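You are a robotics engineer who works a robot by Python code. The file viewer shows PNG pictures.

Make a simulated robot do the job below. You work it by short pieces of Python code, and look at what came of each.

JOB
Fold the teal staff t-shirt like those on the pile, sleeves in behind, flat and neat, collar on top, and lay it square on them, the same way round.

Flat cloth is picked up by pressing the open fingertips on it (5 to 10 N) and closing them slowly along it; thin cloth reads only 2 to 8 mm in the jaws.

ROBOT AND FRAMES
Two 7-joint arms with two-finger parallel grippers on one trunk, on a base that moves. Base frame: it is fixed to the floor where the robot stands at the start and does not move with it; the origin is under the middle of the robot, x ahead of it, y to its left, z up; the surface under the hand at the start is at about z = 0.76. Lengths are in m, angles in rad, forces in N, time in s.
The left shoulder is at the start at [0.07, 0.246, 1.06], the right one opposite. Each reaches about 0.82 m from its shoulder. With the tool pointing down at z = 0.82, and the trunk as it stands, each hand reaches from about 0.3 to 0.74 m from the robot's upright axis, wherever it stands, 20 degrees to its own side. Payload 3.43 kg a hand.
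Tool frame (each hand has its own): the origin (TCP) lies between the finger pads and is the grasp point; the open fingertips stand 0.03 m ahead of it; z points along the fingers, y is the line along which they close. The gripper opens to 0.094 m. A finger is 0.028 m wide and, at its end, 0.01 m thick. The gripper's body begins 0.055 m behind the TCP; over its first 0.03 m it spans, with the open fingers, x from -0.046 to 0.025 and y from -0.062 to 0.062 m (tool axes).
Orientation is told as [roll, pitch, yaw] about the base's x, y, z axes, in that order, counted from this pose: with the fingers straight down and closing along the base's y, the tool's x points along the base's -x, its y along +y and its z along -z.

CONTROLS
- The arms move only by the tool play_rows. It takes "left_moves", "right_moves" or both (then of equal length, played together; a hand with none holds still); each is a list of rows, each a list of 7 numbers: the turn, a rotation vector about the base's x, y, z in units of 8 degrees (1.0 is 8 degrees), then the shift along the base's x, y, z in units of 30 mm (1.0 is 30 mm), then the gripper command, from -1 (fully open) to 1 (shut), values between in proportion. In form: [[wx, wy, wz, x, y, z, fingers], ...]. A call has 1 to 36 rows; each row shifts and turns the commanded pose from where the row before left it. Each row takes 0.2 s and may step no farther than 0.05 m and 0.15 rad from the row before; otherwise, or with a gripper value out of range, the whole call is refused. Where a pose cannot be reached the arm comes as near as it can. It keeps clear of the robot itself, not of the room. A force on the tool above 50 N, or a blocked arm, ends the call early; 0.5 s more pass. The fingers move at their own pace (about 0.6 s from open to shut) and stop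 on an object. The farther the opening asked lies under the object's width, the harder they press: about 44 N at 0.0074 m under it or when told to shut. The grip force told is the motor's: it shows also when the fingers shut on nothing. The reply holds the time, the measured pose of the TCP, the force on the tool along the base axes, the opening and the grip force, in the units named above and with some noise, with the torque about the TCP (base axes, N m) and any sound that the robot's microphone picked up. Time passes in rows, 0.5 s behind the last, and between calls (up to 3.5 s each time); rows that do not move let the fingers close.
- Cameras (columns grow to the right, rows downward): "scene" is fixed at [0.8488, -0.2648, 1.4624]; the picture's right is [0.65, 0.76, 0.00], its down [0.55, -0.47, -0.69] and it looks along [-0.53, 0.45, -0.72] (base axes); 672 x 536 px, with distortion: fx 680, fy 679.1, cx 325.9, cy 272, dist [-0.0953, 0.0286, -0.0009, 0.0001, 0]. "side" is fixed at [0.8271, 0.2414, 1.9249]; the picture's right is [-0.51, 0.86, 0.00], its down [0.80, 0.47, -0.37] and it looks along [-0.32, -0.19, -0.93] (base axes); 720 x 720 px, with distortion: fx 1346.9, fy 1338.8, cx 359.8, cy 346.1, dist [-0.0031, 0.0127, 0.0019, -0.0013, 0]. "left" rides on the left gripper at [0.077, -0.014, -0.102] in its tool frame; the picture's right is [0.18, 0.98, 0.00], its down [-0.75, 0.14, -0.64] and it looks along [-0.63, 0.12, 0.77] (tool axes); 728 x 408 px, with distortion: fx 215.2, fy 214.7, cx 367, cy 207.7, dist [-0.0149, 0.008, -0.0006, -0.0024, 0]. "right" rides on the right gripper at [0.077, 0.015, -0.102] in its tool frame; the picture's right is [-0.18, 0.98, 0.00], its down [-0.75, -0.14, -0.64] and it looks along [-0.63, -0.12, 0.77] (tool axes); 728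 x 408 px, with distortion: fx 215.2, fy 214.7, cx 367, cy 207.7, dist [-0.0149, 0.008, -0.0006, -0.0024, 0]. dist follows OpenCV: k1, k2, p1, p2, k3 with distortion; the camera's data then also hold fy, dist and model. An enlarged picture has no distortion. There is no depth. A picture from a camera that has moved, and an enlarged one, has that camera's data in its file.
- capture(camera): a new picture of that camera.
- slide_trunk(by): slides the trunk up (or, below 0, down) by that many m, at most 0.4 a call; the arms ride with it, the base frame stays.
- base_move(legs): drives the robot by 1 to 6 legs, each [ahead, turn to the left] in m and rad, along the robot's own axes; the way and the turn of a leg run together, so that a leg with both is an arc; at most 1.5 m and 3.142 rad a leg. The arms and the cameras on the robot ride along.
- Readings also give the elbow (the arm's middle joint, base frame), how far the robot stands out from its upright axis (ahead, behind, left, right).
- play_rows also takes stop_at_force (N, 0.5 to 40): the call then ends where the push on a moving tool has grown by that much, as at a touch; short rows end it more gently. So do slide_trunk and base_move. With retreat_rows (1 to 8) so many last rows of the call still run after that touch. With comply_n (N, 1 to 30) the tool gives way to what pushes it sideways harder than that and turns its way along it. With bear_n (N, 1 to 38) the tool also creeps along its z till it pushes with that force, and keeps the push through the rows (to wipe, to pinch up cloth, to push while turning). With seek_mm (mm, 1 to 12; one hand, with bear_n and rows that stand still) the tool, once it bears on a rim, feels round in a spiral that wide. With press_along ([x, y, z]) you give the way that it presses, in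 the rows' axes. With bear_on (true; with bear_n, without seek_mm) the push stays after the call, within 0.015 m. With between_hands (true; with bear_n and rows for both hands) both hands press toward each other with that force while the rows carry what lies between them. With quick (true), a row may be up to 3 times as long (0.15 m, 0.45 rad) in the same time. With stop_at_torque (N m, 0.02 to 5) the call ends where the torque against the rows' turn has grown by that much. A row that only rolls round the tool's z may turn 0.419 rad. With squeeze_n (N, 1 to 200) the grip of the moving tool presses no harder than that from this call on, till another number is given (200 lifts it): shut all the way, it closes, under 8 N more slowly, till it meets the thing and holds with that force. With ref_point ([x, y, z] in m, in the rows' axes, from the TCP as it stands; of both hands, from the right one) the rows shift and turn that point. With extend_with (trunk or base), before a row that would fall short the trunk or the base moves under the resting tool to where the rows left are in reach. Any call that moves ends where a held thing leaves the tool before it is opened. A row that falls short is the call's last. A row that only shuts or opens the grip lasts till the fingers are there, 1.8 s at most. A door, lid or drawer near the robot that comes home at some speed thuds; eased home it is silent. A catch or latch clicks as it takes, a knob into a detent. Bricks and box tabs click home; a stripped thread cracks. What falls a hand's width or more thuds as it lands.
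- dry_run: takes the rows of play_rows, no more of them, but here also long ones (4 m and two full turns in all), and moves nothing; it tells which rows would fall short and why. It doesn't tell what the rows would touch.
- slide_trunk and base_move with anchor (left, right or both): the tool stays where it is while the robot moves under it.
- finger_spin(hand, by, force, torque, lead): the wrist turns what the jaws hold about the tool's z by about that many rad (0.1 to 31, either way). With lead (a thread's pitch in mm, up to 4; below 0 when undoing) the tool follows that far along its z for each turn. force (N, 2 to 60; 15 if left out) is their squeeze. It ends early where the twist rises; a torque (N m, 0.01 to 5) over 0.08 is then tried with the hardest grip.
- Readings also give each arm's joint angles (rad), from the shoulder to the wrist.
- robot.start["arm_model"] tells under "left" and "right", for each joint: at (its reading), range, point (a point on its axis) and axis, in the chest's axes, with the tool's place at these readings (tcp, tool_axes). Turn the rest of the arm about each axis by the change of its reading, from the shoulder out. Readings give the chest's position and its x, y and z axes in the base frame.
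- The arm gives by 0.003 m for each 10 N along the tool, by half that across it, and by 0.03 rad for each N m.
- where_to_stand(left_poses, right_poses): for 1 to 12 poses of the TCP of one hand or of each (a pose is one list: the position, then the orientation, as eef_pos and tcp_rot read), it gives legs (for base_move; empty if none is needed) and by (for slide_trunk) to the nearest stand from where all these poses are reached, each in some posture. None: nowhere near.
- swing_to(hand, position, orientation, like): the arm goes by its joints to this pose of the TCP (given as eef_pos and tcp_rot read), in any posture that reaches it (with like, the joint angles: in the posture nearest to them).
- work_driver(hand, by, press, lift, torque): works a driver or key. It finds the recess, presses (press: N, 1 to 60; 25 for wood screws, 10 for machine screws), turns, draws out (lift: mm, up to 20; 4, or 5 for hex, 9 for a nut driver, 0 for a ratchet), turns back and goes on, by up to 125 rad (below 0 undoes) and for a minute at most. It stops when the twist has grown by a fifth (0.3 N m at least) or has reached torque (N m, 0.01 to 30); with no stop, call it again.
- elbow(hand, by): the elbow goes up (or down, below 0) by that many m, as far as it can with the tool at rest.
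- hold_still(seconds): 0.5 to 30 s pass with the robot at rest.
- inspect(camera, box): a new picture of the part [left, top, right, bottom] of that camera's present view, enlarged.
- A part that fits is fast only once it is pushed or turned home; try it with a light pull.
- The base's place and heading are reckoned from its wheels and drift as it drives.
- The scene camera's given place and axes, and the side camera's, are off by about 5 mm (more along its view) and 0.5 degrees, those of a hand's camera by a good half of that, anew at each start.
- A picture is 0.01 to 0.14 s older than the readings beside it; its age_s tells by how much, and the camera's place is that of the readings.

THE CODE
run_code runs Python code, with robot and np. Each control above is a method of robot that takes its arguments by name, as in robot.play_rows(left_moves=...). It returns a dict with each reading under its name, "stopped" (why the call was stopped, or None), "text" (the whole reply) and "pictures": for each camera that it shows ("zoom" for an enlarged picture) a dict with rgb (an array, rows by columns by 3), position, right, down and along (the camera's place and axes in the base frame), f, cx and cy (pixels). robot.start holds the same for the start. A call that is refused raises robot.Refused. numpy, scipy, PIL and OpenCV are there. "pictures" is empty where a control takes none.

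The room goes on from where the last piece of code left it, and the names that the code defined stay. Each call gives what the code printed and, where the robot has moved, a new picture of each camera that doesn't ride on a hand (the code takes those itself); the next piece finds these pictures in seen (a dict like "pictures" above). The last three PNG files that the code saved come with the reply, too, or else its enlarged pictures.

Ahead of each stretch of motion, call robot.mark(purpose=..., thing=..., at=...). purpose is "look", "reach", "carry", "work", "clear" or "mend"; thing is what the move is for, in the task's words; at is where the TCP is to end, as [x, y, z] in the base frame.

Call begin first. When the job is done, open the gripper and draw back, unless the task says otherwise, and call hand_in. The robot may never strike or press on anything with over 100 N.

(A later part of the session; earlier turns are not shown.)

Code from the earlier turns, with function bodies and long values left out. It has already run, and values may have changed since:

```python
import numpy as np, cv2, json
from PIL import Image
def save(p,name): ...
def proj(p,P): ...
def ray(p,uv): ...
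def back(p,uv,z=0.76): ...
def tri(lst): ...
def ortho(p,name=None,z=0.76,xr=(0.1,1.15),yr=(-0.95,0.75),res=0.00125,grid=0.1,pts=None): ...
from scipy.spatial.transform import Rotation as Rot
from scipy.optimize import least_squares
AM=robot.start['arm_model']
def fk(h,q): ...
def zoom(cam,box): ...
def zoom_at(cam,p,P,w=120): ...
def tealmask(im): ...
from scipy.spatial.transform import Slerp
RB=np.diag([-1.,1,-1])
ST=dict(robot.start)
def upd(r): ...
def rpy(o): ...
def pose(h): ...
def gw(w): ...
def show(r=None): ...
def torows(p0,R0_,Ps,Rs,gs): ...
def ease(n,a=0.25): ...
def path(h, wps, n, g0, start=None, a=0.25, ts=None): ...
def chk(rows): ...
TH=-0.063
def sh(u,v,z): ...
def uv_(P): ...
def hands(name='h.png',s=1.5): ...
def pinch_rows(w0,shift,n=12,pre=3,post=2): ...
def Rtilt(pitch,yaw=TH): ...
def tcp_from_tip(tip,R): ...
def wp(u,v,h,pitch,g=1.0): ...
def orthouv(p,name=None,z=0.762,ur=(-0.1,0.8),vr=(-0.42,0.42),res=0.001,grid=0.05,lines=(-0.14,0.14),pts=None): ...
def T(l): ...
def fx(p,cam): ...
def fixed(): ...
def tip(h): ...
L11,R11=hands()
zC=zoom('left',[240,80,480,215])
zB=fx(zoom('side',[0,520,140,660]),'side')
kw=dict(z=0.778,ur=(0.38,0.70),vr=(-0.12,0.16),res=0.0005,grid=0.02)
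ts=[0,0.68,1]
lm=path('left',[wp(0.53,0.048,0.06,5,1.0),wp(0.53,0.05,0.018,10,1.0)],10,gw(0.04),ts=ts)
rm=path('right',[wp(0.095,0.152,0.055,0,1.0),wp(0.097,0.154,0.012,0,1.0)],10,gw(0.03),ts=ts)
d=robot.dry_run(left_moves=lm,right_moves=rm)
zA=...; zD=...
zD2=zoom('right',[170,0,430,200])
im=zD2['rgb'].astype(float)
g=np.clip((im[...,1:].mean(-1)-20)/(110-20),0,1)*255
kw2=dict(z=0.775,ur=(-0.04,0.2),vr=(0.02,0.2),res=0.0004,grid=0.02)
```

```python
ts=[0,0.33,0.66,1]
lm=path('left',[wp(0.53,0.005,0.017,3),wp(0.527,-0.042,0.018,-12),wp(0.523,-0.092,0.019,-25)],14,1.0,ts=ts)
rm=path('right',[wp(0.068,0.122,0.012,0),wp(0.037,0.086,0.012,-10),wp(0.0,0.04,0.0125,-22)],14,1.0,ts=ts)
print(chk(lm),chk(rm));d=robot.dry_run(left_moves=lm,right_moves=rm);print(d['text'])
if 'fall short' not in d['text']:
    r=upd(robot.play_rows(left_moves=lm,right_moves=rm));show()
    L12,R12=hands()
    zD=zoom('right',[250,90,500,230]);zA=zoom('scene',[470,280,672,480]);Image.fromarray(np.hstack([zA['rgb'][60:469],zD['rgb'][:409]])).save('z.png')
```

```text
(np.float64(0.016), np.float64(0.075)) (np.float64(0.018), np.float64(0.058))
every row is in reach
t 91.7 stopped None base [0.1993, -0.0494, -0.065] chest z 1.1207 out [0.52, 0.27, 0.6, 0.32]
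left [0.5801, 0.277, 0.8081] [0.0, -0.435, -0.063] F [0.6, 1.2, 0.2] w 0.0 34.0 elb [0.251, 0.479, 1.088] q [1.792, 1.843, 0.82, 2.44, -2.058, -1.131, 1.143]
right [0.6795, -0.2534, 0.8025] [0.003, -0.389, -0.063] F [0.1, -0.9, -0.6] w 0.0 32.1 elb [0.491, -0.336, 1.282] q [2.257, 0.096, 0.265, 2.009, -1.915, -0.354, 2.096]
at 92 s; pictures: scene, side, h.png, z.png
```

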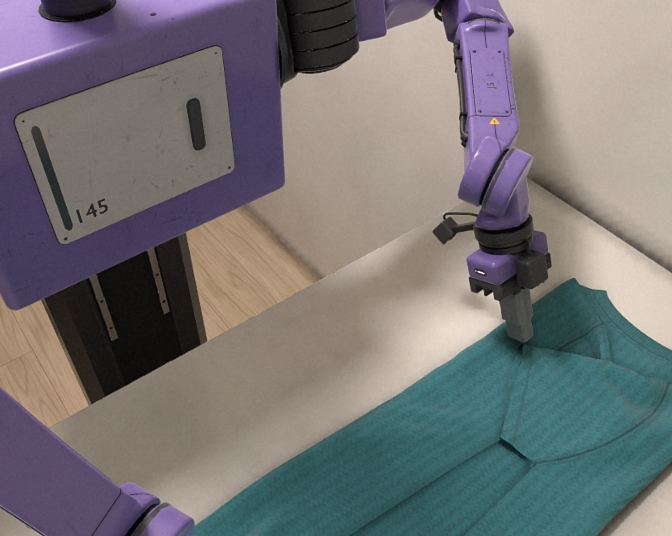

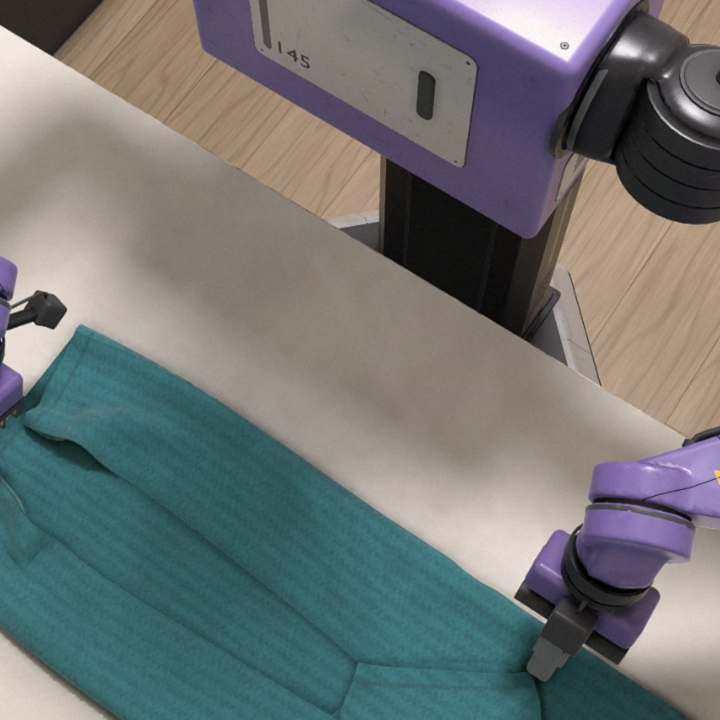

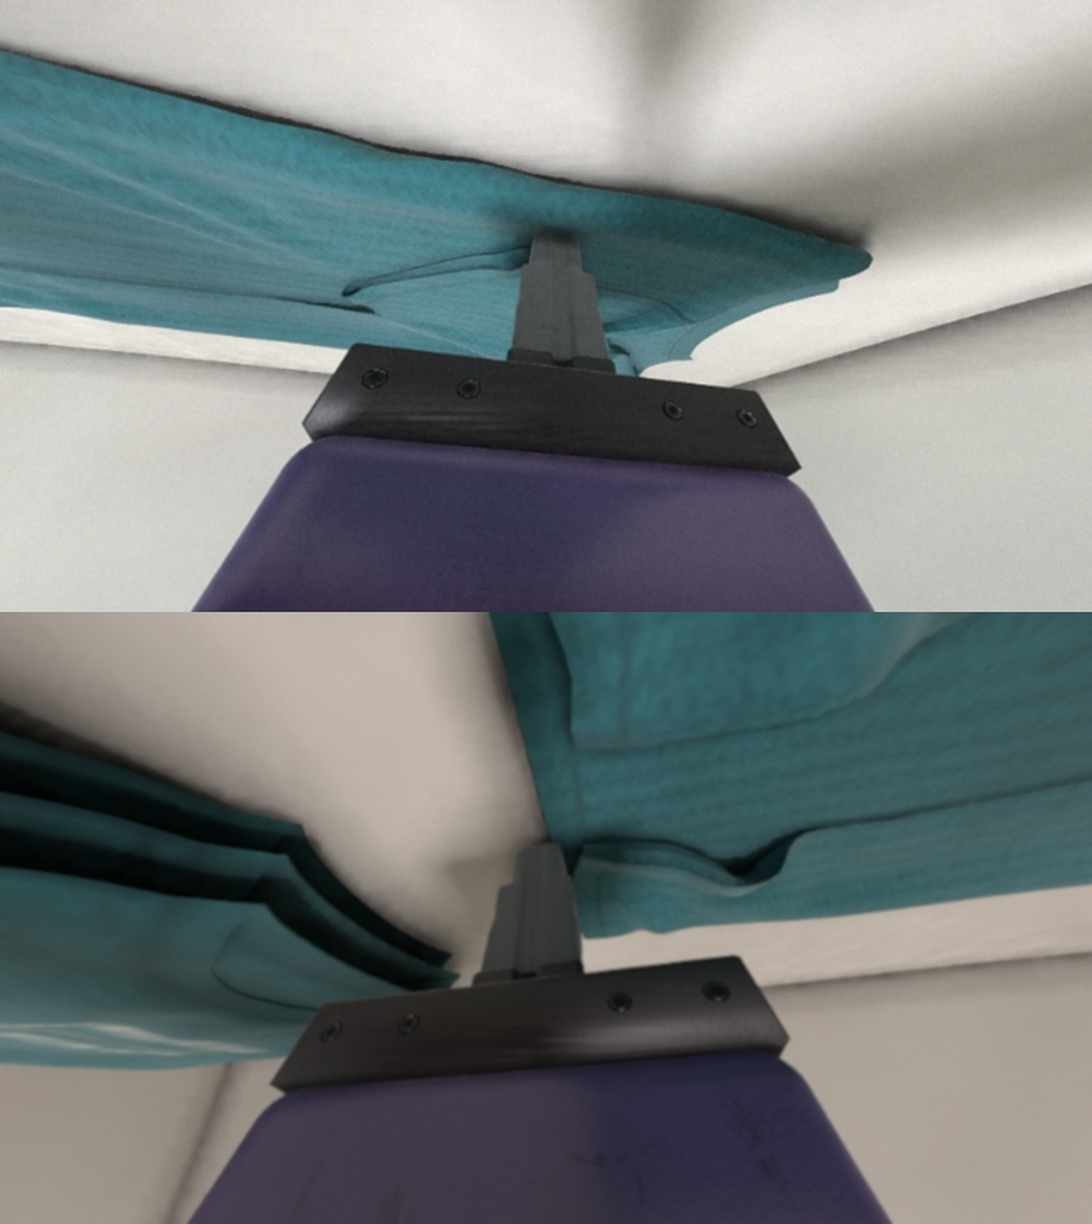

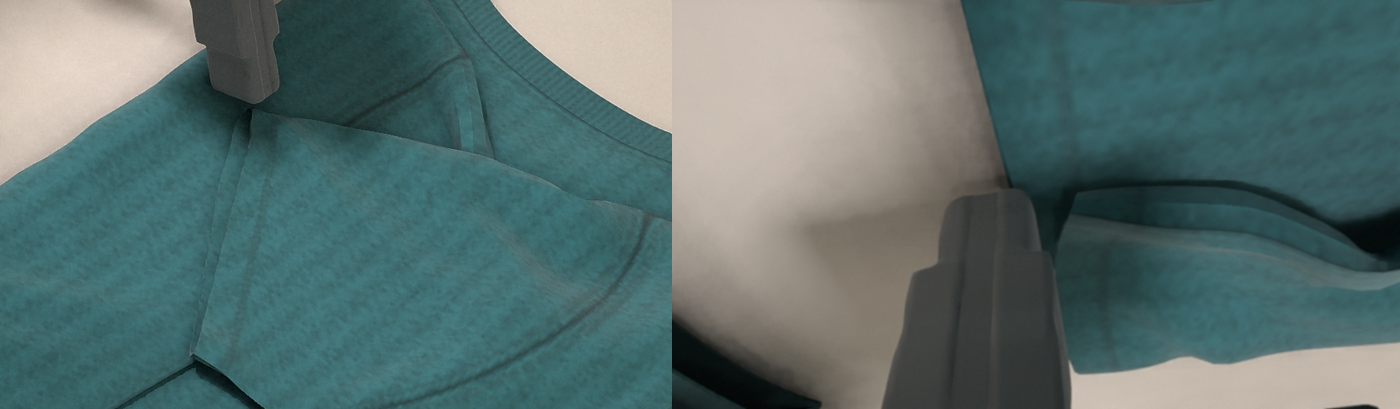

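```python
def chestT(b,zc): return Rot.from_rotvec([0,0,b[2]]),np.array([b[0],b[1],zc])
def ik(h,p,R,b,zc,q0,wq=0.02):
    Rc,tc=chestT(b,zc);pl=Rc.inv().apply(np.array(p)-tc);Rl=(Rc.inv()*R).as_matrix()@RB
    lo,hi=np.array(AM[h]['range']).T
    q0=np.clip(q0,lo+1e-3,hi-1e-3)
    def f(q):
        t,M,pp=fk(h,q)
        return np.r_[(t-pl)*10,Rot.from_matrix(M@Rl.T).as_rotvec()*2,(q-q0)*wq]
    s=least_squares(f,q0,bounds=(lo,hi));t,M,pp=fk(h,s.x)
    return s.x,np.linalg.norm(t-pl),np.linalg.norm(s.fun[3:6])/2,Rc.apply(pp)+tc
def track(h,keys,q0,n=6,verbose=True):
    q=np.array(q0);prev=None;out=[]
    for k in keys:
        nm,p,R,b,zc=k
        steps=[k] if prev is None else [(nm,prev[1]+(p-prev[1])*s,Slerp([0,1],Rot.concatenate([prev[2],R]))(s),np.array(prev[3])+(np.array(b)-np.array(prev[3]))*s,prev[4]+(zc-prev[4])*s) for s in np.arange(1,n+1)/n]
        worst=0
        for _,p_,R_,b_,z_ in steps:
            q,e,er,pp=ik(h,p_,R_,b_,z_,q);worst=max(worst,e+er*0.1)
        if verbose:print(h[0],nm.ljust(10),np.round(q,2),'err %.3f'%worst,'elb',np.round(pp[3],2),'wr',np.round(pp[5],2))
        prev=k;out.append((q,pp))
    return out
def Ry_(yaw_deg,tilt_deg=0,dirang=0):
    # yaw about the vertical (from the table's axes), then lean so the fingers point toward direction dirang (deg from +v)
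    a=TH+np.radians(dirang);ax=np.array([np.sin(a),-np.cos(a),0])
    return Rot.from_rotvec(ax*np.radians(tilt_deg))*Rot.from_rotvec([0,0,TH+np.radians(yaw_deg)])
def K(nm,u,v,z,R,b,zc): return (nm,tcp_from_tip(sh(u,v,z),R),R,b,zc)
UC=0.18
b0=ST['robot x, y, heading'];b1=[0.29,-0.055,-0.063];b2=[0.05,-0.04,-0.063];b3=[-0.12,-0.03,-0.063];b4=[0.2,-0.3,-0.3]
def seq(h,y0,y1,psi):
    s=1 if h=='left' else -1
    um,vm=(0.50,-0.208) if h=='left' else (0.24,0.052)
    p,R=pose(h)
    return [('now',p,R,b0,1.12),K('press',um,0.008,0.765,Ry_(y0),b0,1.12),K('turned',UC,vm,0.765,Ry_(y1),b0,1.12),
     K('hem',UC+s*0.12,0.26,0.765,Ry_(psi),b1,1.12),K('apex',UC+s*0.12,-0.04,1.05,Ry_(psi,30),b2,1.12),K('fold',UC+s*0.12,-0.35,0.78,Ry_(psi,70),b3,1.12),
     K('lift',UC+s*0.11,-0.15,1.0,Ry_(psi,35),b3,1.2),K('hang',UC+s*0.11,-0.05,1.22,Ry_(psi,0),b2,1.2),
     K('turn',-0.25,0.07-s*0.11,1.22,Ry_(psi+90,0),b4,1.2),K('touch',-0.44,0.07-s*0.11,1.15,Ry_(psi+90,15,-90),b4,1.2),K('laid',-0.15,0.07-s*0.11,0.83,Ry_(psi+90,60,-90),b4,1.2)]
for h,y0,y1,psi in(('left',0,90,-90),('left',-90,0,-90),('right',0,90,90),('right',-90,0,-90)):
    print(h,y0,y1,psi);track(h,seq(h,y0,y1,psi),ST[h+'_joint angles'])
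```

```text
left 0 90 -90
l now        [ 1.79  1.85  0.82  2.45 -2.06 -1.13  1.14] err 0.000 elb [0.25 0.48 1.09] wr [0.5  0.28 0.98]
l press      [ 1.78  1.11  0.93  1.82 -1.22 -1.31  1.06] err 0.000 elb [0.45 0.43 1.13] wr [0.69 0.25 0.99]
l turned     [ 2.47 -0.4   0.72  2.22 -0.52 -0.27  3.  ] err 0.012 elb [0.46 0.05 1.31] wr [ 0.47 -0.05  0.99]
l hem        [1.74 0.04 0.55 0.87 2.15 1.18 1.71] err 0.070 elb [0.66 0.16 1.14] wr [0.93 0.03 0.99]
l apex       [2.73 0.24 0.52 1.83 2.01 0.83 2.29] err 0.000 elb [0.28 0.25 1.37] wr [0.52 0.06 1.24]
l fold       [ 0.35  0.86  1.75  2.23  2.86 -1.6   0.53] err 0.094 elb [0.06 0.41 0.92] wr [0.11 0.08 0.85]
l lift       [ 0.33 -0.15  2.57  1.76  2.86 -1.68 -0.5 ] err 0.111 elb [0.08 0.15 0.94] wr [ 0.31 -0.04  1.09]
l hang       [ 0.49 -0.4   2.57  2.    2.86 -2.34 -0.83] err 0.208 elb [0.27 0.06 0.98] wr [ 0.42 -0.06  1.26]
l turn       [ 0.07 -0.4   2.11  2.26  2.86 -2.13  1.32] err 0.242 elb [ 0.33 -0.23  0.95] wr [ 0.41 -0.4   1.22]
l touch      [ 0.21 -0.4   2.11  1.83  2.86 -1.44  1.72] err 0.241 elb [ 0.36 -0.24  0.95] wr [ 0.42 -0.5   1.15]
l laid       [-0.72 -0.4   2.57  2.16  2.86 -0.95  1.01] err 0.185 elb [ 0.15 -0.16  0.99] wr [ 0.44 -0.34  0.98]
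left -90 0 -90
l now        [ 1.79  1.85  0.82  2.45 -2.06 -1.13  1.14] err 0.000 elb [0.25 0.48 1.09] wr [0.5  0.28 0.98]
l press      [ 1.77  1.11  0.95  1.82 -1.23 -1.32 -0.51] err 0.000 elb [0.45 0.43 1.13] wr [0.69 0.25 0.99]
l turned     [ 1.72  0.21  1.03  2.22 -1.42 -1.27  2.38] err 0.000 elb [0.57 0.21 1.15] wr [ 0.45 -0.06  0.99]
l hem        [ 1.42  0.25  1.38  0.87 -1.08 -1.55 -0.49] err 0.000 elb [0.66 0.21 1.07] wr [0.93 0.03 0.99]
l apex       [ 1.98  0.71  1.45  1.83 -1.2  -1.68  0.08] err 0.000 elb [0.37 0.35 1.21] wr [0.52 0.06 1.24]
l fold       [ 1.24  0.68  0.88  2.23 -2.86 -2.04  1.21] err 0.000 elb [0.19 0.36 1.02] wr [0.11 0.08 0.86]
l lift       [ 1.77  0.61  1.28  1.71 -1.65 -1.32  0.05] err 0.000 elb [0.22 0.34 1.24] wr [0.39 0.05 1.18]
l hang       [ 2.15  0.34  1.34  1.1  -0.26 -2.26 -0.01] err 0.000 elb [0.38 0.26 1.35] wr [0.62 0.04 1.44]
l turn       [ 2.6  -0.1   0.98  1.24  0.18 -1.82  1.76] err 0.000 elb [ 0.48 -0.18  1.44] wr [ 0.6  -0.5   1.44]
l touch      [ 1.96 -0.4   1.57  0.74 -0.66 -1.71  1.93] err 0.015 elb [ 0.52 -0.29  1.3 ] wr [ 0.58 -0.61  1.36]
l laid       [ 0.8   0.98  1.63  1.96 -1.27 -0.32  0.68] err 0.000 elb [0.53 0.09 1.07] wr [ 0.61 -0.21  0.94]
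right 0 90 90
r now        [ 2.26  0.1   0.27  2.02 -1.92 -0.36  2.1 ] err 0.000 elb [ 0.49 -0.34  1.28] wr [ 0.61 -0.25  0.98]
r press      [ 1.85 -0.16  0.82  1.34 -0.72 -1.07  1.48] err 0.000 elb [ 0.53 -0.25  1.18] wr [ 0.67 -0.01  0.99]
r turned     [ 1.66  0.11  1.04  1.32 -0.97 -1.29 -0.08] err 0.000 elb [ 0.54 -0.32  1.13] wr [ 0.71 -0.08  0.99]
r hem        [ 1.53  0.18  1.12  0.84 -0.87 -1.43 -0.55] err 0.000 elb [ 0.63 -0.35  1.1 ] wr [ 0.91 -0.21  0.99]
r apex       [ 2.25  0.61  1.14  1.82 -1.12 -1.43  0.01] err 0.000 elb [ 0.3  -0.45  1.27] wr [ 0.51 -0.18  1.24]
r fold       [ 1.39  0.5   0.74  2.21 -2.63 -2.15  1.43] err 0.000 elb [ 0.18 -0.42  1.05] wr [ 0.1  -0.16  0.86]
r lift       [ 1.91  0.52  1.1   1.69 -1.59 -1.2   0.08] err 0.000 elb [ 0.18 -0.42  1.28] wr [ 0.38 -0.16  1.18]
r hang       [ 2.21  0.29  1.24  1.08 -0.21 -2.19 -0.07] err 0.000 elb [ 0.33 -0.36  1.36] wr [ 0.61 -0.18  1.44]
r turn       [ 1.98 -0.24  1.5   0.19 -0.49 -2.31 -2.07] err 0.032 elb [ 0.46 -0.54  1.31] wr [ 0.78 -0.52  1.43]
r touch      [ 1.86 -0.05  1.3   0.19 -0.73 -2.2  -2.42] err 0.027 elb [ 0.47 -0.6   1.27] wr [ 0.79 -0.64  1.36]
r laid       [ 1.11 -0.4   1.57  0.57 -2.04 -2.07 -1.76] err 0.118 elb [ 0.45 -0.49  1.09] wr [ 0.71 -0.3   0.99]
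right -90 0 -90
r now        [ 2.26  0.1   0.27  2.02 -1.92 -0.36  2.1 ] err 0.000 elb [ 0.49 -0.34  1.28] wr [ 0.61 -0.25  0.98]
r press      [ 1.96 -0.28  0.65  1.34 -0.48 -0.94  2.89] err 0.000 elb [ 0.52 -0.22  1.2 ] wr [ 0.67 -0.01  0.99]
r turned     [ 1.77  0.03  0.88  1.32 -0.83 -1.16  1.4 ] err 0.000 elb [ 0.54 -0.31  1.16] wr [ 0.71 -0.08  0.99]
r hem        [ 1.7   0.05  0.66  0.84 -0.44 -1.23  2.42] err 0.000 elb [ 0.63 -0.32  1.13] wr [ 0.91 -0.21  0.99]
r apex       [ 2.7   0.25  0.58  1.82 -0.74 -0.88  2.79] err 0.000 elb [ 0.25 -0.35  1.37] wr [ 0.51 -0.18  1.24]
r fold       [ 1.89 -0.4   0.31  2.21 -0.14  1.96  0.94] err 0.001 elb [ 0.2  -0.18  1.18] wr [ 0.1  -0.16  0.86]
r lift       [ 2.26  0.24  0.63  1.69  1.35  0.76 -0.35] err 0.000 elb [ 0.17 -0.35  1.36] wr [ 0.38 -0.16  1.18]
r hang       [ 2.42  0.17  0.82  1.08  1.89  1.96 -1.63] err 0.000 elb [ 0.31 -0.33  1.4 ] wr [ 0.61 -0.18  1.44]
r turn       [ 2.16  0.09  1.19  0.92  1.57  1.76 -3.  ] err 0.067 elb [ 0.43 -0.63  1.35] wr [ 0.74 -0.51  1.41]
r touch      [ 2.26  0.25  0.75  1.15  1.57  1.5  -3.  ] err 0.070 elb [ 0.4  -0.67  1.36] wr [ 0.73 -0.61  1.33]
r laid       [ 1.2  -0.4   1.34  0.58  0.02  1.98 -3.  ] err 0.118 elb [ 0.46 -0.49  1.1 ] wr [ 0.71 -0.3   0.99]
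at 92 s; pictures: none, as the robot has not moved
```

```python
import itertools,time
print(uv_((0.575,-0.40)),uv_((0.855,-0.42)),uv_((0.565,-0.72)),uv_((0.84,-0.73)))
def layseq(h,b,zc):
    s=1 if h=='left' else -1;yw=0 if h=='left' else 180;v=0.075-s*0.11
    return [K('hang',-0.40,v,1.21,Ry_(yw,45,-90),b,zc),K('touch',-0.44,v,1.15,Ry_(yw,50,-90),b,zc),K('mid',-0.30,v,1.0,Ry_(yw,55,-90),b,zc),K('laid',-0.155,v,0.835,Ry_(yw,60,-90),b,zc),K('out',-0.10,v,0.87,Ry_(yw,60,-90),b,zc)]
def best(h,k):
    bestm=-1;bq=None
    for q0 in ([1.9,0.2,1.2,1.2,-0.8,-1.4,1.5 if h=='left' else -1.8],[1.2,0.3,1.7,1.3,-1.6,-1.4,1.0 if h=='left' else -1.5]):
        q,e,er,pp=ik(h,k[1],k[2],k[3],k[4],np.array(q0),wq=0.01)
        if e+0.1*er<0.003:return True,q,pp
    return False,q,pp
t0=time.time()
for bx,by,bh in itertools.product((0.18,0.25),(-0.2,-0.26,-0.32),(-0.3,-0.15,0.0,0.15)):
    b=[bx,by,bh];res=''
    for h in('left','right'):
        for k in layseq(h,b,1.14):
            ok,q,pp=best(h,k);res+='o' if ok else 'x'
        res+=' '
    print(b,res)
print(time.time()-t0)
```

```text
(-0.1525, -0.0665) (-0.1548, 0.2142) (-0.4725, -0.0564) (-0.4652, 0.2187)
[0.18, -0.2, -0.3] xxooo xxxxx 
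[0.18, -0.2, -0.15] xxooo xooxx 
[0.18, -0.2, 0.0] xxooo oooxx 
[0.18, -0.2, 0.15] xxxoo oooox 
[0.18, -0.26, -0.3] ooooo xxxxx 
[0.18, -0.26, -0.15] oxooo xooxx 
[0.18, -0.26, 0.0] xxooo oooxx 
[0.18, -0.26, 0.15] xxooo oooxx 
[0.18, -0.32, -0.3] ooooo xxxxx 
[0.18, -0.32, -0.15] ooooo xoxxx 
[0.18, -0.32, 0.0] ooooo oooxx 
[0.18, -0.32, 0.15] xxooo oooxx 
[0.25, -0.2, -0.3] ooooo oooxx 
[0.25, -0.2, -0.15] xxooo oooxx 
[0.25, -0.2, 0.0] xxooo ooooo 
[0.25, -0.2, 0.15] xxooo ooooo 
[0.25, -0.26, -0.3] ooooo oooxx 
[0.25, -0.26, -0.15] ooooo oooxx 
[0.25, -0.26, 0.0] xxooo oooox 
[0.25, -0.26, 0.15] xxooo ooooo 
[0.25, -0.32, -0.3] ooooo oooxx 
[0.25, -0.32, -0.15] ooooo oooxx 
[0.25, -0.32, 0.0] ooooo oooxx 
[0.25, -0.32, 0.15] xxooo oooox 
35.38159132003784
at 92 s; pictures: none, as the robot has not moved
```

```python
def W(u,v,z,R,g): return (tcp_from_tip(sh(u,v,z),R),R,g)
robot.mark(purpose='reach',thing='teal t-shirt: set the fingertips on the folded strip to turn it',at=[float(x) for x in sh(0.51,0.008,0.80)])
ts=[0,0.35,1]
lm=path('left',[W(0.52,-0.075,0.83,Rtilt(np.radians(-12),TH-0.4),gw(0.03)),W(0.51,0.008,0.85,Ry_(-90),-1)],16,1.0,ts=ts)
rm=path('right',[W(0.04,0.035,0.825,Rtilt(np.radians(-12)),gw(0.03)),W(0.19,0.02,0.85,Ry_(0),-1)],16,1.0,ts=ts)
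print(chk(lm),chk(rm));d=robot.dry_run(left_moves=lm,right_moves=rm);print(d['text'])
if 'fall short' not in d['text']:
    r=upd(robot.play_rows(left_moves=lm,right_moves=rm));show()
    L13,R13=hands()
    Sc,Sd=fixed()
    Image.fromarray(np.vstack([orthouv(Sc,z=0.766,vr=(-0.17,0.18)),orthouv(L13,z=0.766,vr=(-0.17,0.18)),orthouv(R13,z=0.766,vr=(-0.17,0.18))])).save('o.png')
```

```text
(np.float64(0.013), np.float64(0.152)) (np.float64(0.022), np.float64(0.043))
every row is in reach
Traceback (most recent call last):
  File "code46", line 8, in <module>
    r=upd(robot.play_rows(left_moves=lm,right_moves=rm));show()
          ~~~~~~~~~~~~~~~^^^^^^^^^^^^^^^^^^^^^^^^^^^^^^
Refused: row 8 steps farther than a row can; nothing moved
at 92 s; pictures: scene, side
```

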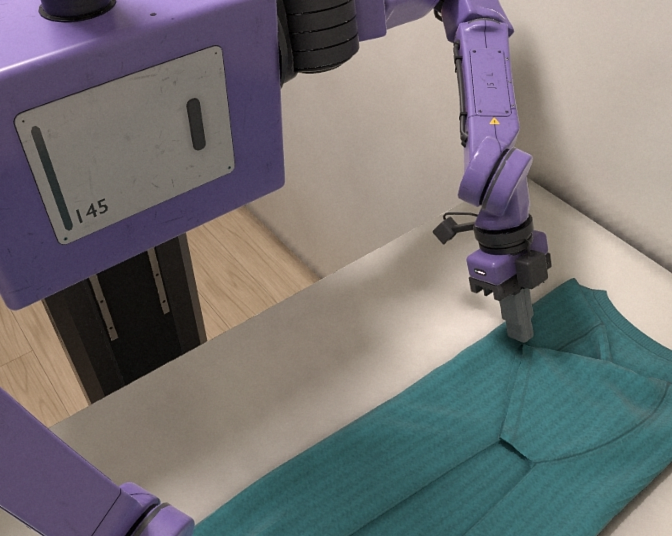

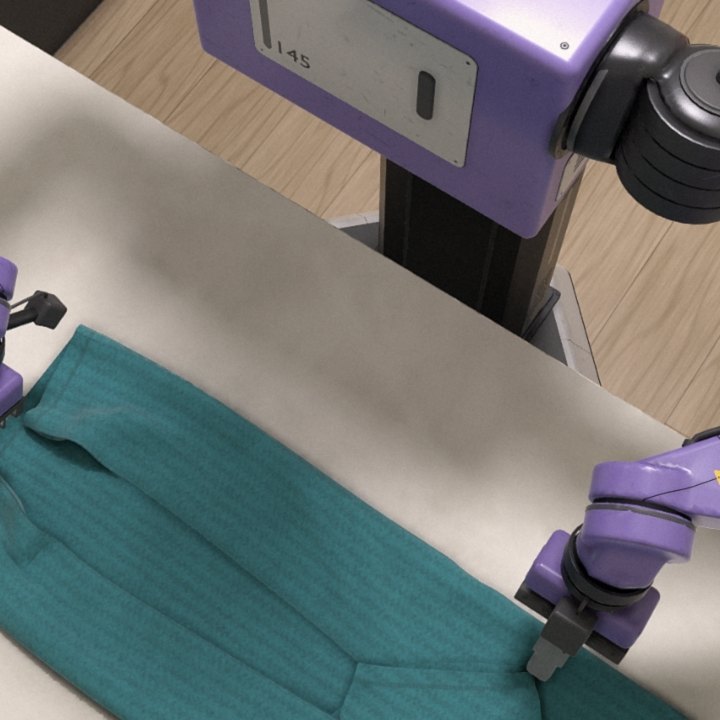

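```python
lm=path('left',[W(0.52,-0.075,0.83,Rtilt(np.radians(-12),TH-0.4),gw(0.03)),W(0.51,0.008,0.85,Ry_(-90),-1)],18,1.0,ts=ts)
rm=path('right',[W(0.04,0.035,0.825,Rtilt(np.radians(-12)),gw(0.03)),W(0.19,0.02,0.85,Ry_(0),-1)],18,1.0,ts=ts)
print(chk(lm),chk(rm))
r=upd(robot.play_rows(left_moves=lm,right_moves=rm));show()
L13,R13=hands()
Sc,Sd=fixed()
Image.fromarray(np.vstack([orthouv(Sc,z=0.766,vr=(-0.17,0.18)),orthouv(L13,z=0.766,vr=(-0.17,0.18)),orthouv(R13,z=0.766,vr=(-0.17,0.18))])).save('o.png')
```

```text
(np.float64(0.013), np.float64(0.135)) (np.float64(0.02), np.float64(0.038))
t 95.7 stopped None base [0.1993, -0.0494, -0.065] chest z 1.1209 out [0.54, 0.27, 0.58, 0.31]
left [0.6911, 0.2567, 0.8806] [-0.002, -0.009, -1.628] F [-0.1, 0.7, 0.7] w 0.0936 0.1 elb [0.423, 0.446, 1.142] q [1.845, 1.223, 1.114, 1.885, -1.054, -1.613, -0.447]
right [0.6828, -0.0634, 0.88] [0.0, 0.003, -0.065] F [0.1, -0.5, -0.3] w 0.0936 0.1 elb [0.506, -0.276, 1.26] q [2.152, -0.072, 0.724, 1.517, -0.447, -1.054, 1.292]
at 96 s; pictures: scene, side, h.png, o.png
```

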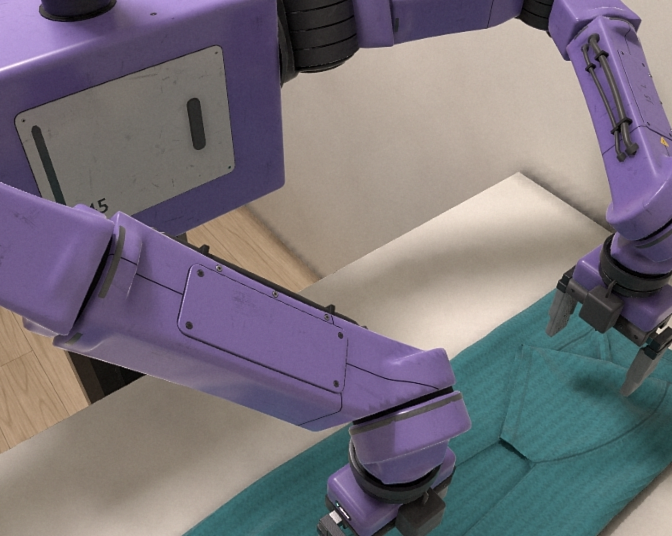

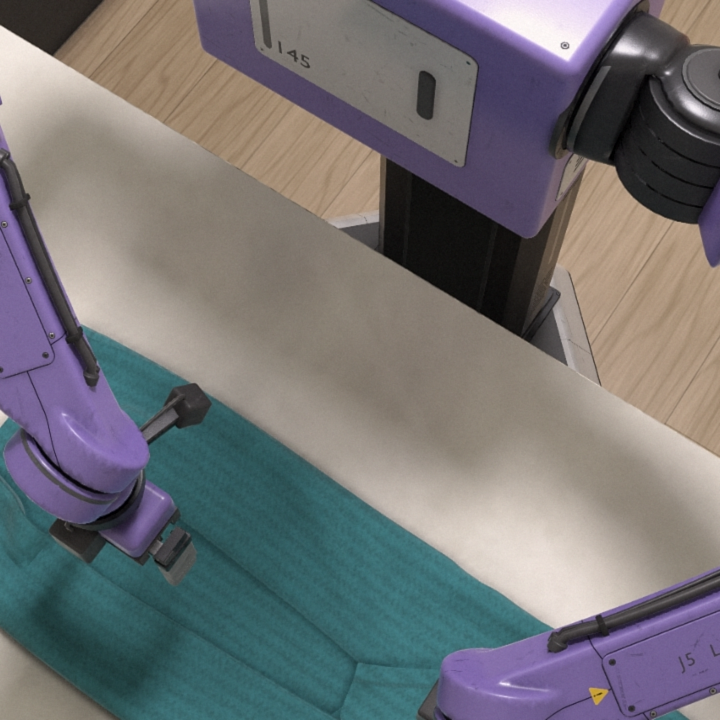

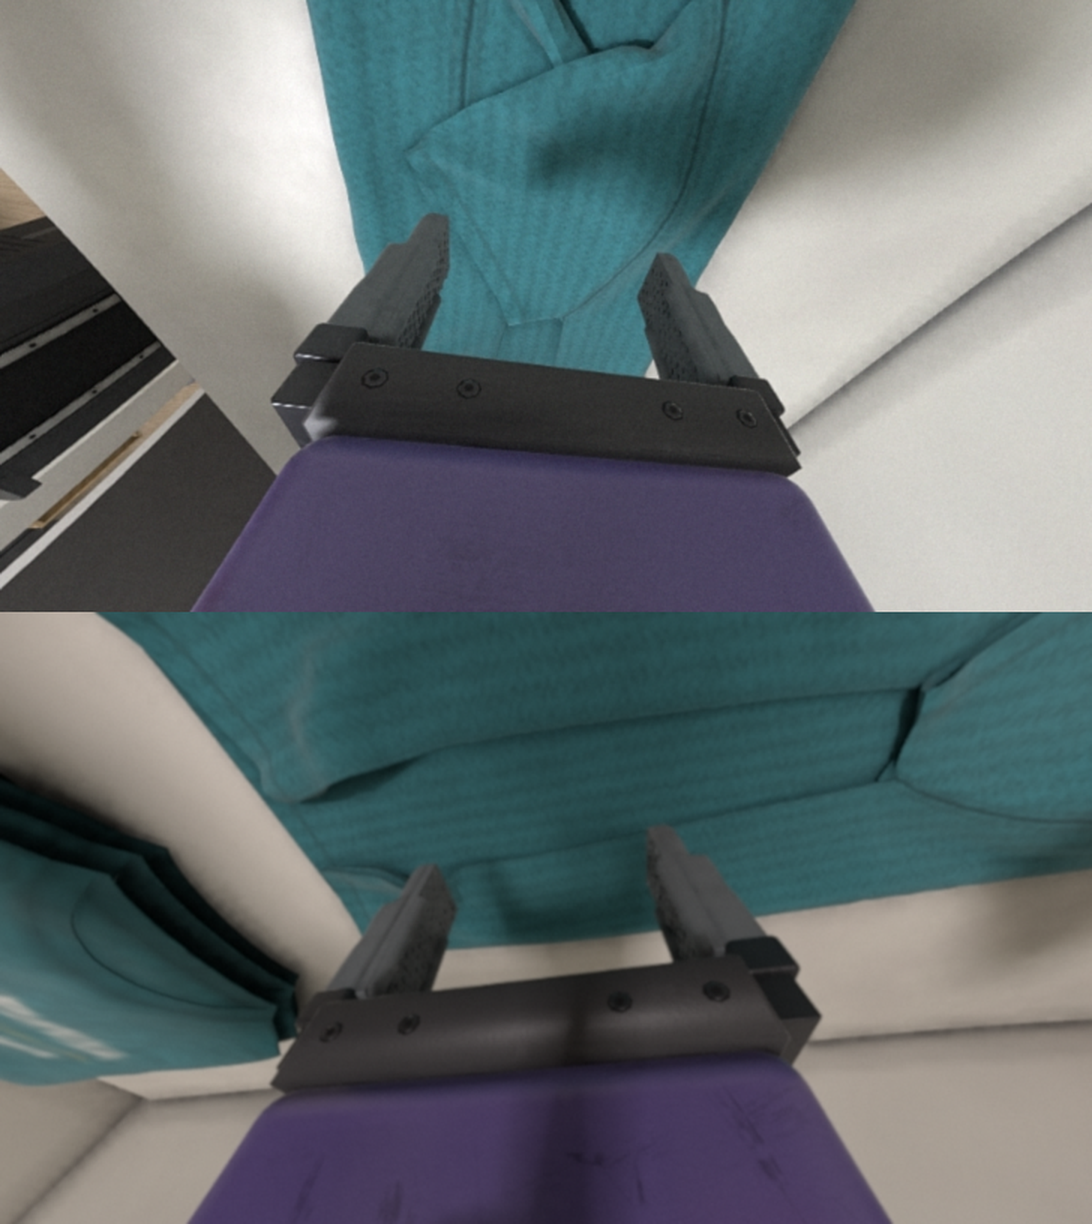

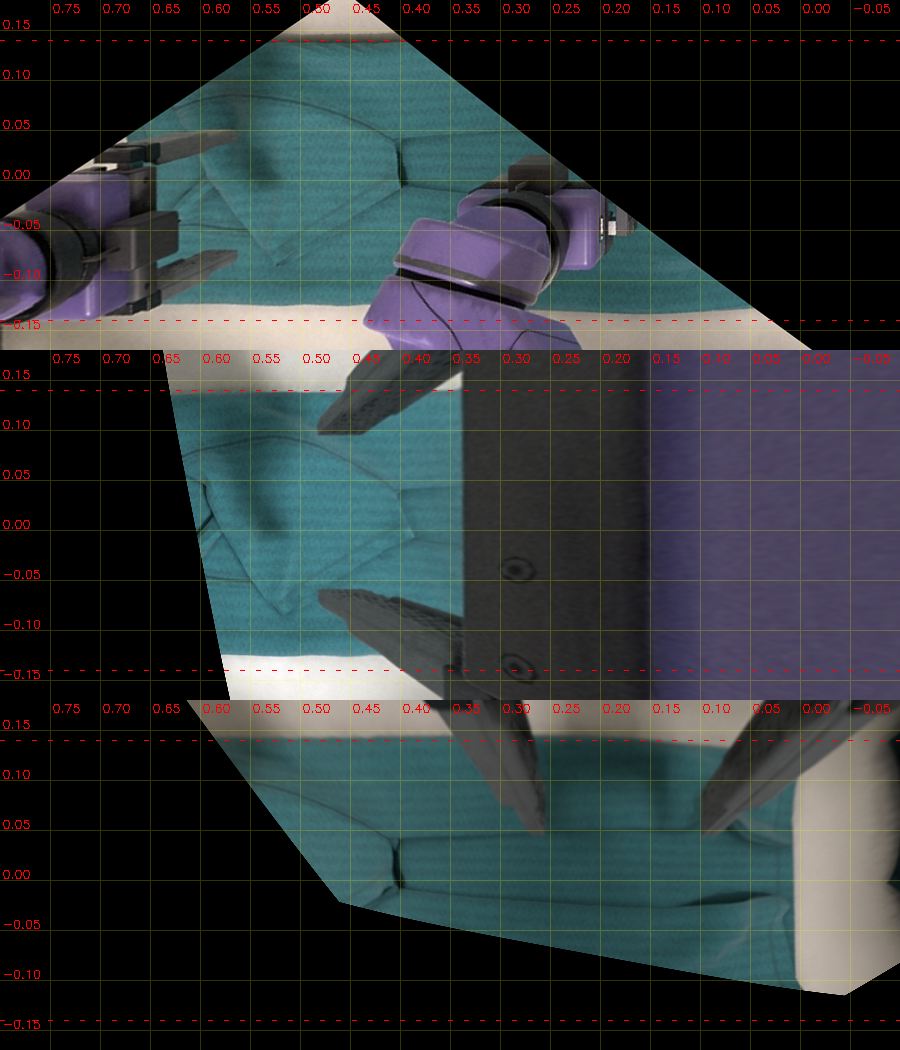

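```python
lm=path('left',[W(0.51,0.006,0.779,Ry_(-90),-1)],5,-1);rm=path('right',[W(0.19,0.011,0.7725,Ry_(0),-1)],5,-1)
c0=np.array([0.35,0.006]);c1=np.array([UC,-0.058])
def rigid(m,s):
    ph=s*np.pi/2;c=np.array([c0[0]+(c1[0]-c0[0])*s**2.3,c0[1]+(c1[1]-c0[1])*s])
    e=np.array([np.cos(ph),-np.sin(ph)]);f=np.array([np.sin(ph),np.cos(ph)])
    return c+(m[0]-c0[0])*e+(m[1]-c0[1])*f
def turnrows(m,y0,ss,s0):
    P=[sh(*rigid(m,s),0.8) for s in ss];Q=[Ry_(y0+90*s) for s in ss]
    return torows(sh(*rigid(m,s0),0.8),Ry_(y0+90*s0),P,Q,[-1]*len(ss))
mL=(0.51,0.006);mR=(0.19,0.011)
ss=ease(26);tl=turnrows(mL,-90,ss,0);tr=turnrows(mR,0,ss,0);print(chk(tl),chk(tr))
print('min u of hem corners',min(rigid((0,v),s)[0] for s in ss for v in(-0.13,0.14)),'max v',max(rigid((0,0.14),s)[1] for s in ss))
dn=[[0,0,0,0,0,-0.01/0.03,-1]]
d=robot.dry_run(left_moves=lm+dn+tl,right_moves=rm+dn+tr);print(d['text'])
if 'fall short' not in d['text']:
    r=upd(robot.play_rows(left_moves=lm,right_moves=rm))
    r=upd(robot.play_rows(left_moves=[[0,0,0,0,0,-0.003/0.03,-1]]*6,right_moves=[[0,0,0,0,0,-0.003/0.03,-1]]*6,stop_at_force=3));show()
    L13,R13=hands()
```

```text
(np.float64(0.029), np.float64(0.08)) (np.float64(0.009), np.float64(0.08))
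min u of hem corners -0.03469767236337805 max v 0.33386752940024056
every row is in reach
t 99.0 stopped stopped in row 6 (left hand): the force on the tool changed by as much as was asked; the commanded pose now lies on the row's line, as far along as the tool got base [0.1993, -0.0494, -0.065] chest z 1.1207 out [0.53, 0.27, 0.57, 0.31]
left [0.6894, 0.2563, 0.7996] [0.0, 0.005, -1.637] F [0.7, 1.5, 2.5] w 0.0936 0.1 elb [0.441, 0.436, 1.125] q [1.709, 1.152, 1.033, 1.817, -1.234, -1.372, -0.52]
right [0.6743, -0.0634, 0.7931] [0.0, 0.002, -0.063] F [0.4, -0.5, 1.1] w 0.0936 0.1 elb [0.524, -0.256, 1.213] q [1.986, -0.155, 0.628, 1.466, -0.564, -0.876, 1.283]
at 99 s; pictures: scene, side, h.png
```

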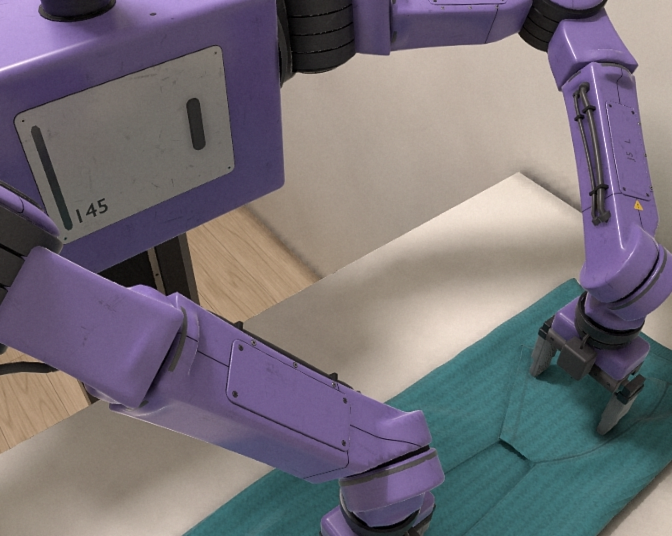

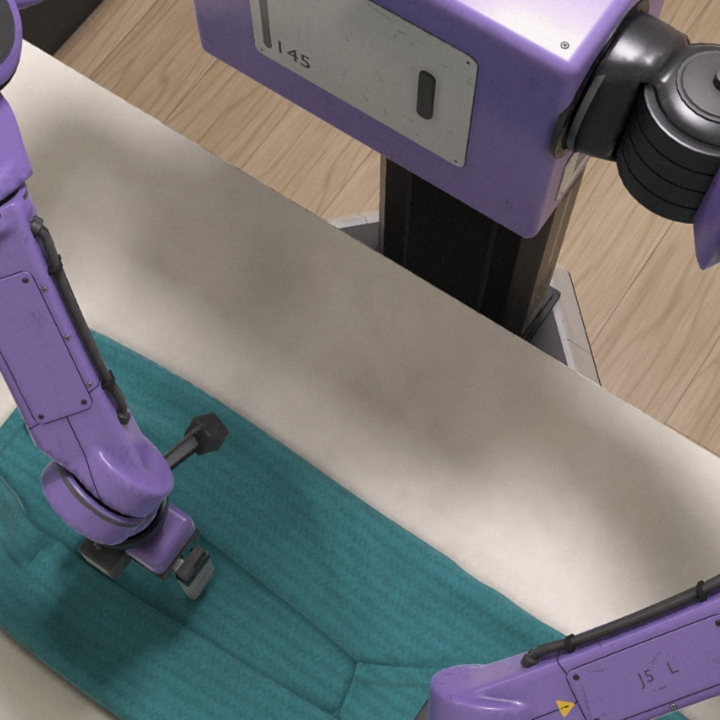

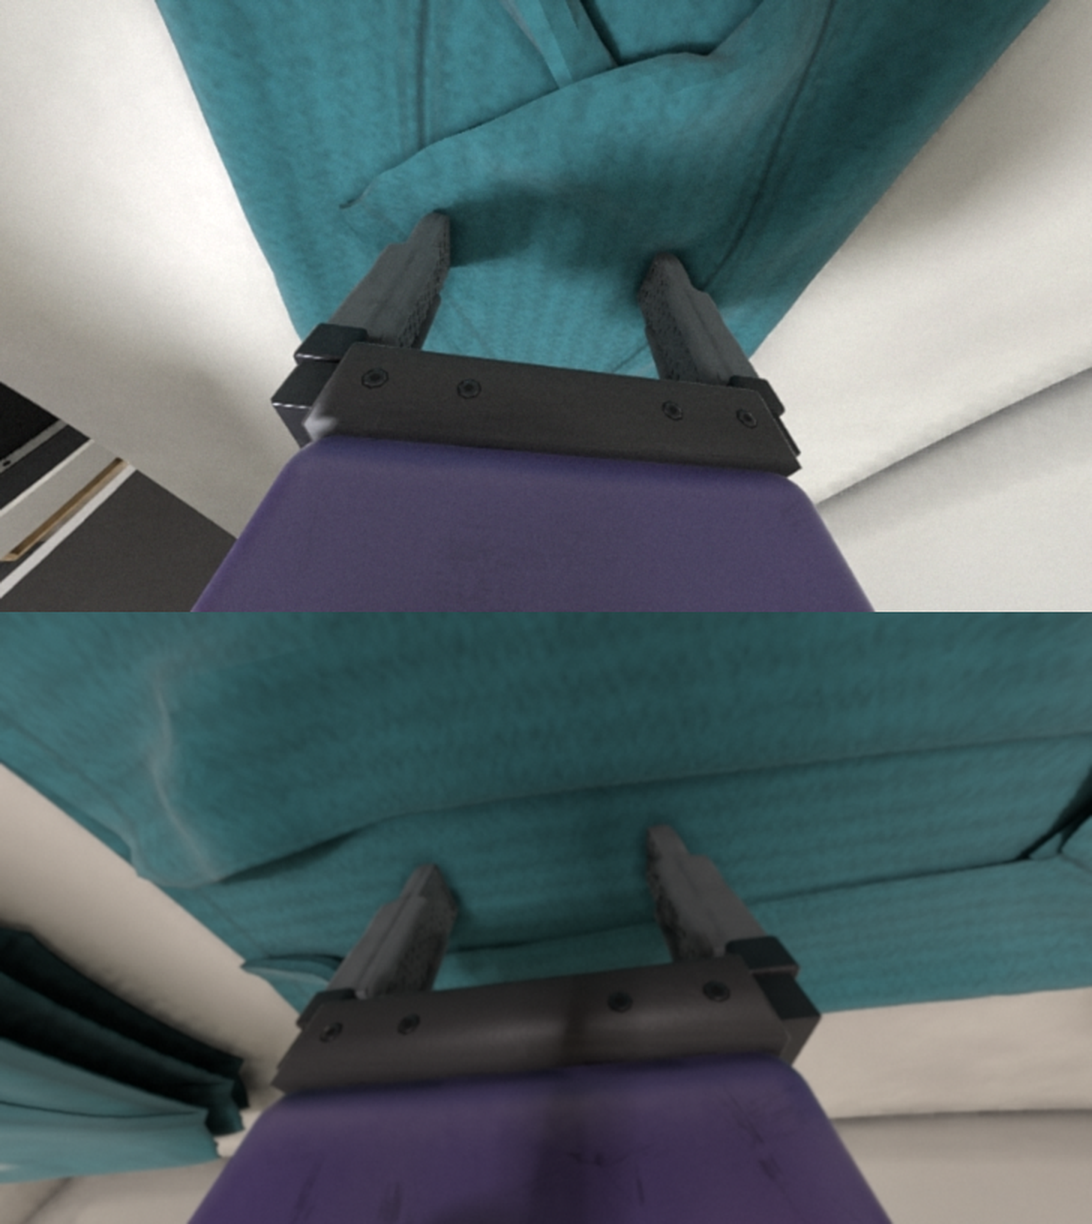

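```python
robot.mark(purpose='work',thing='teal t-shirt: turn the folded strip so its collar end overhangs the table edge',at=[float(x) for x in sh(*rigid(mL,1),0.80)])
s1=0.2;ss=ease(8,0.35)*s1;z=[[0,0,0,0,0,0,-1]]*2
r=upd(robot.play_rows(left_moves=z+turnrows(mL,-90,ss,0),right_moves=z+turnrows(mR,0,ss,0),bear_n=4));show()
L14,R14=hands()
```

```text
t 101.6 stopped None base [0.1993, -0.0494, -0.065] chest z 1.1208 out [0.57, 0.27, 0.59, 0.31]
left [0.6262, 0.2483, 0.7978] [0.005, 0.01, -1.323] F [1.5, 0.8, 3.4] w 0.0936 0.1 elb [0.403, 0.457, 1.124] q [1.766, 1.299, 0.949, 2.068, -1.354, -1.389, -0.072]
right [0.7101, -0.0605, 0.7925] [0.002, 0.007, 0.251] F [-0.8, -0.5, 3.2] w 0.0936 0.3 elb [0.533, -0.262, 1.183] q [1.869, -0.127, 0.691, 1.278, -0.579, -1.023, 0.948]
at 102 s; pictures: scene, side, h.png
```

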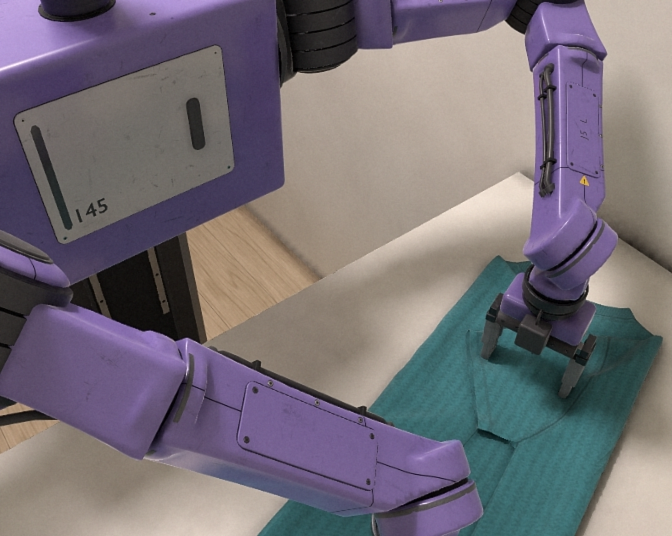

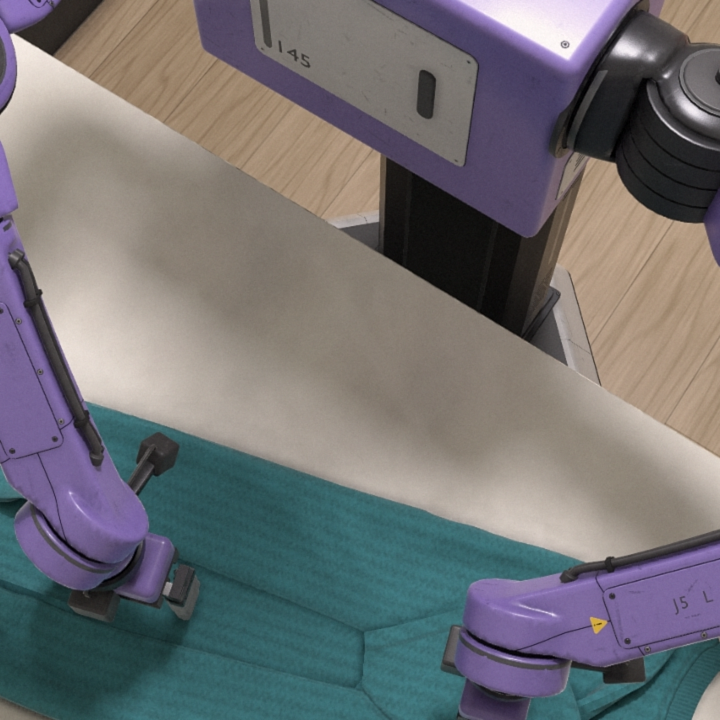

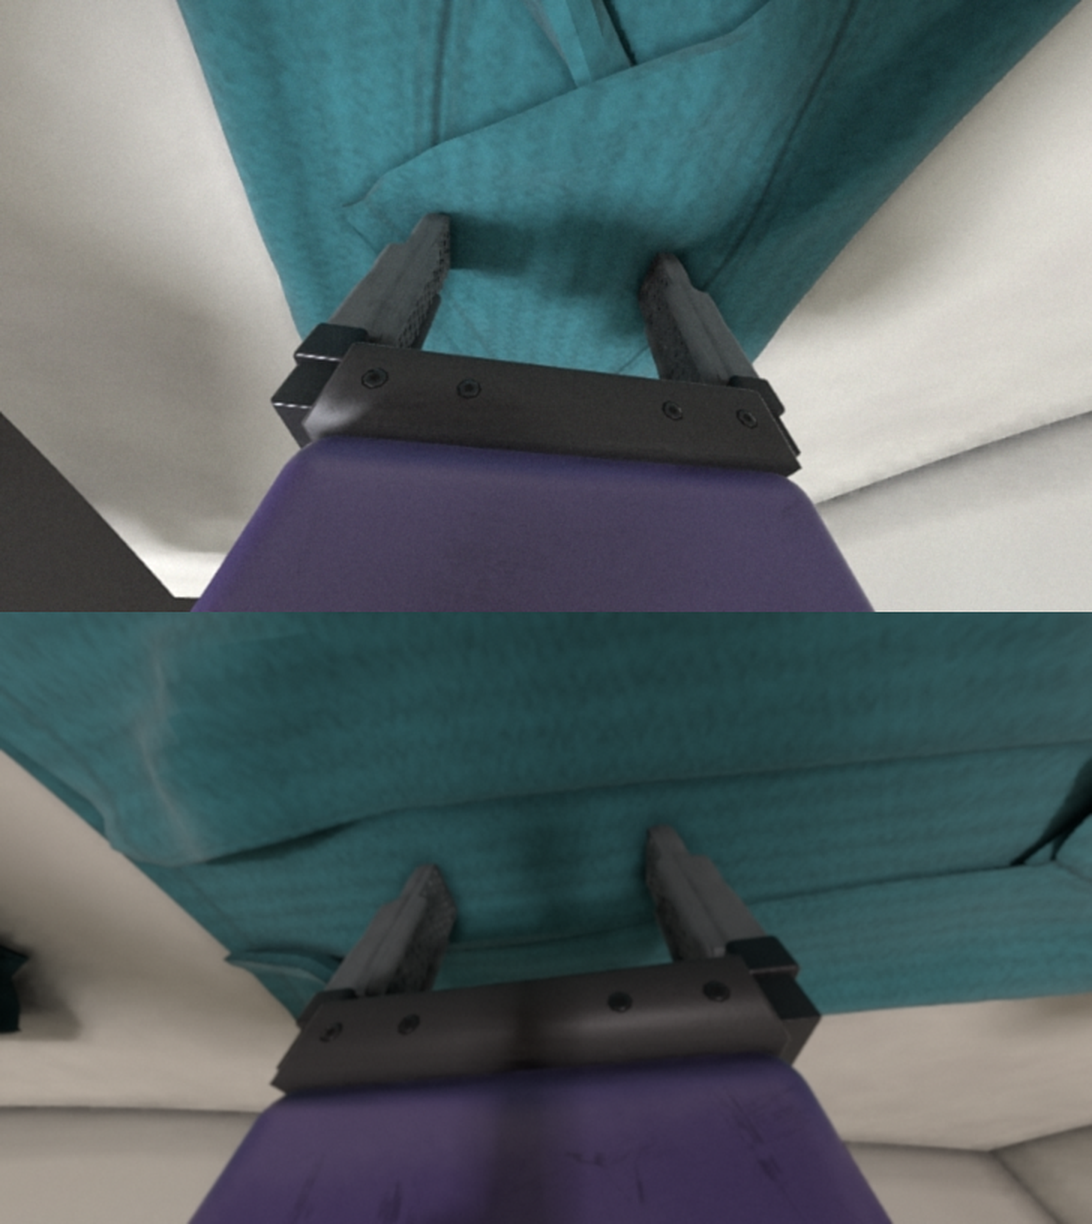

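```python
ss=s1+ease(24,0.22)*(1-s1);z=[[0,0,0,0,0,0,-1]]
tl=z+turnrows(mL,-90,ss,s1);tr=z+turnrows(mR,0,ss,s1);print(chk(tl),chk(tr))
r=upd(robot.play_rows(left_moves=tl,right_moves=tr,bear_n=4));show()
L14,R14=hands()
Sc,Sd=fixed()
kw=dict(z=0.764,ur=(-0.05,0.40),vr=(-0.48,0.40),lines=(-0.342,),res=0.001)
Image.fromarray(np.hstack([orthouv(Sc,**kw),orthouv(Sd,**kw),orthouv(L14,**kw)])).save('o.png')
```

```text
(np.float64(0.025), np.float64(0.067)) (np.float64(0.007), np.float64(0.067))
t 107.2 stopped None base [0.1993, -0.0494, -0.065] chest z 1.1208 out [0.63, 0.27, 0.36, 0.31]
left [0.4438, -0.0574, 0.7975] [0.005, 0.003, -0.068] F [0.0, 1.7, 3.6] w 0.0936 0.1 elb [0.573, 0.215, 1.133] q [1.663, 0.236, 1.068, 2.244, -1.426, -1.351, 2.416]
right [0.7653, -0.0731, 0.7924] [0.002, -0.002, 1.503] F [1.1, 1.0, 3.6] w 0.0936 0.1 elb [0.541, -0.275, 1.13] q [1.667, -0.072, 0.878, 0.981, -0.698, -1.258, -0.34]
at 109 s; pictures: scene, side, h.png, o.png
```

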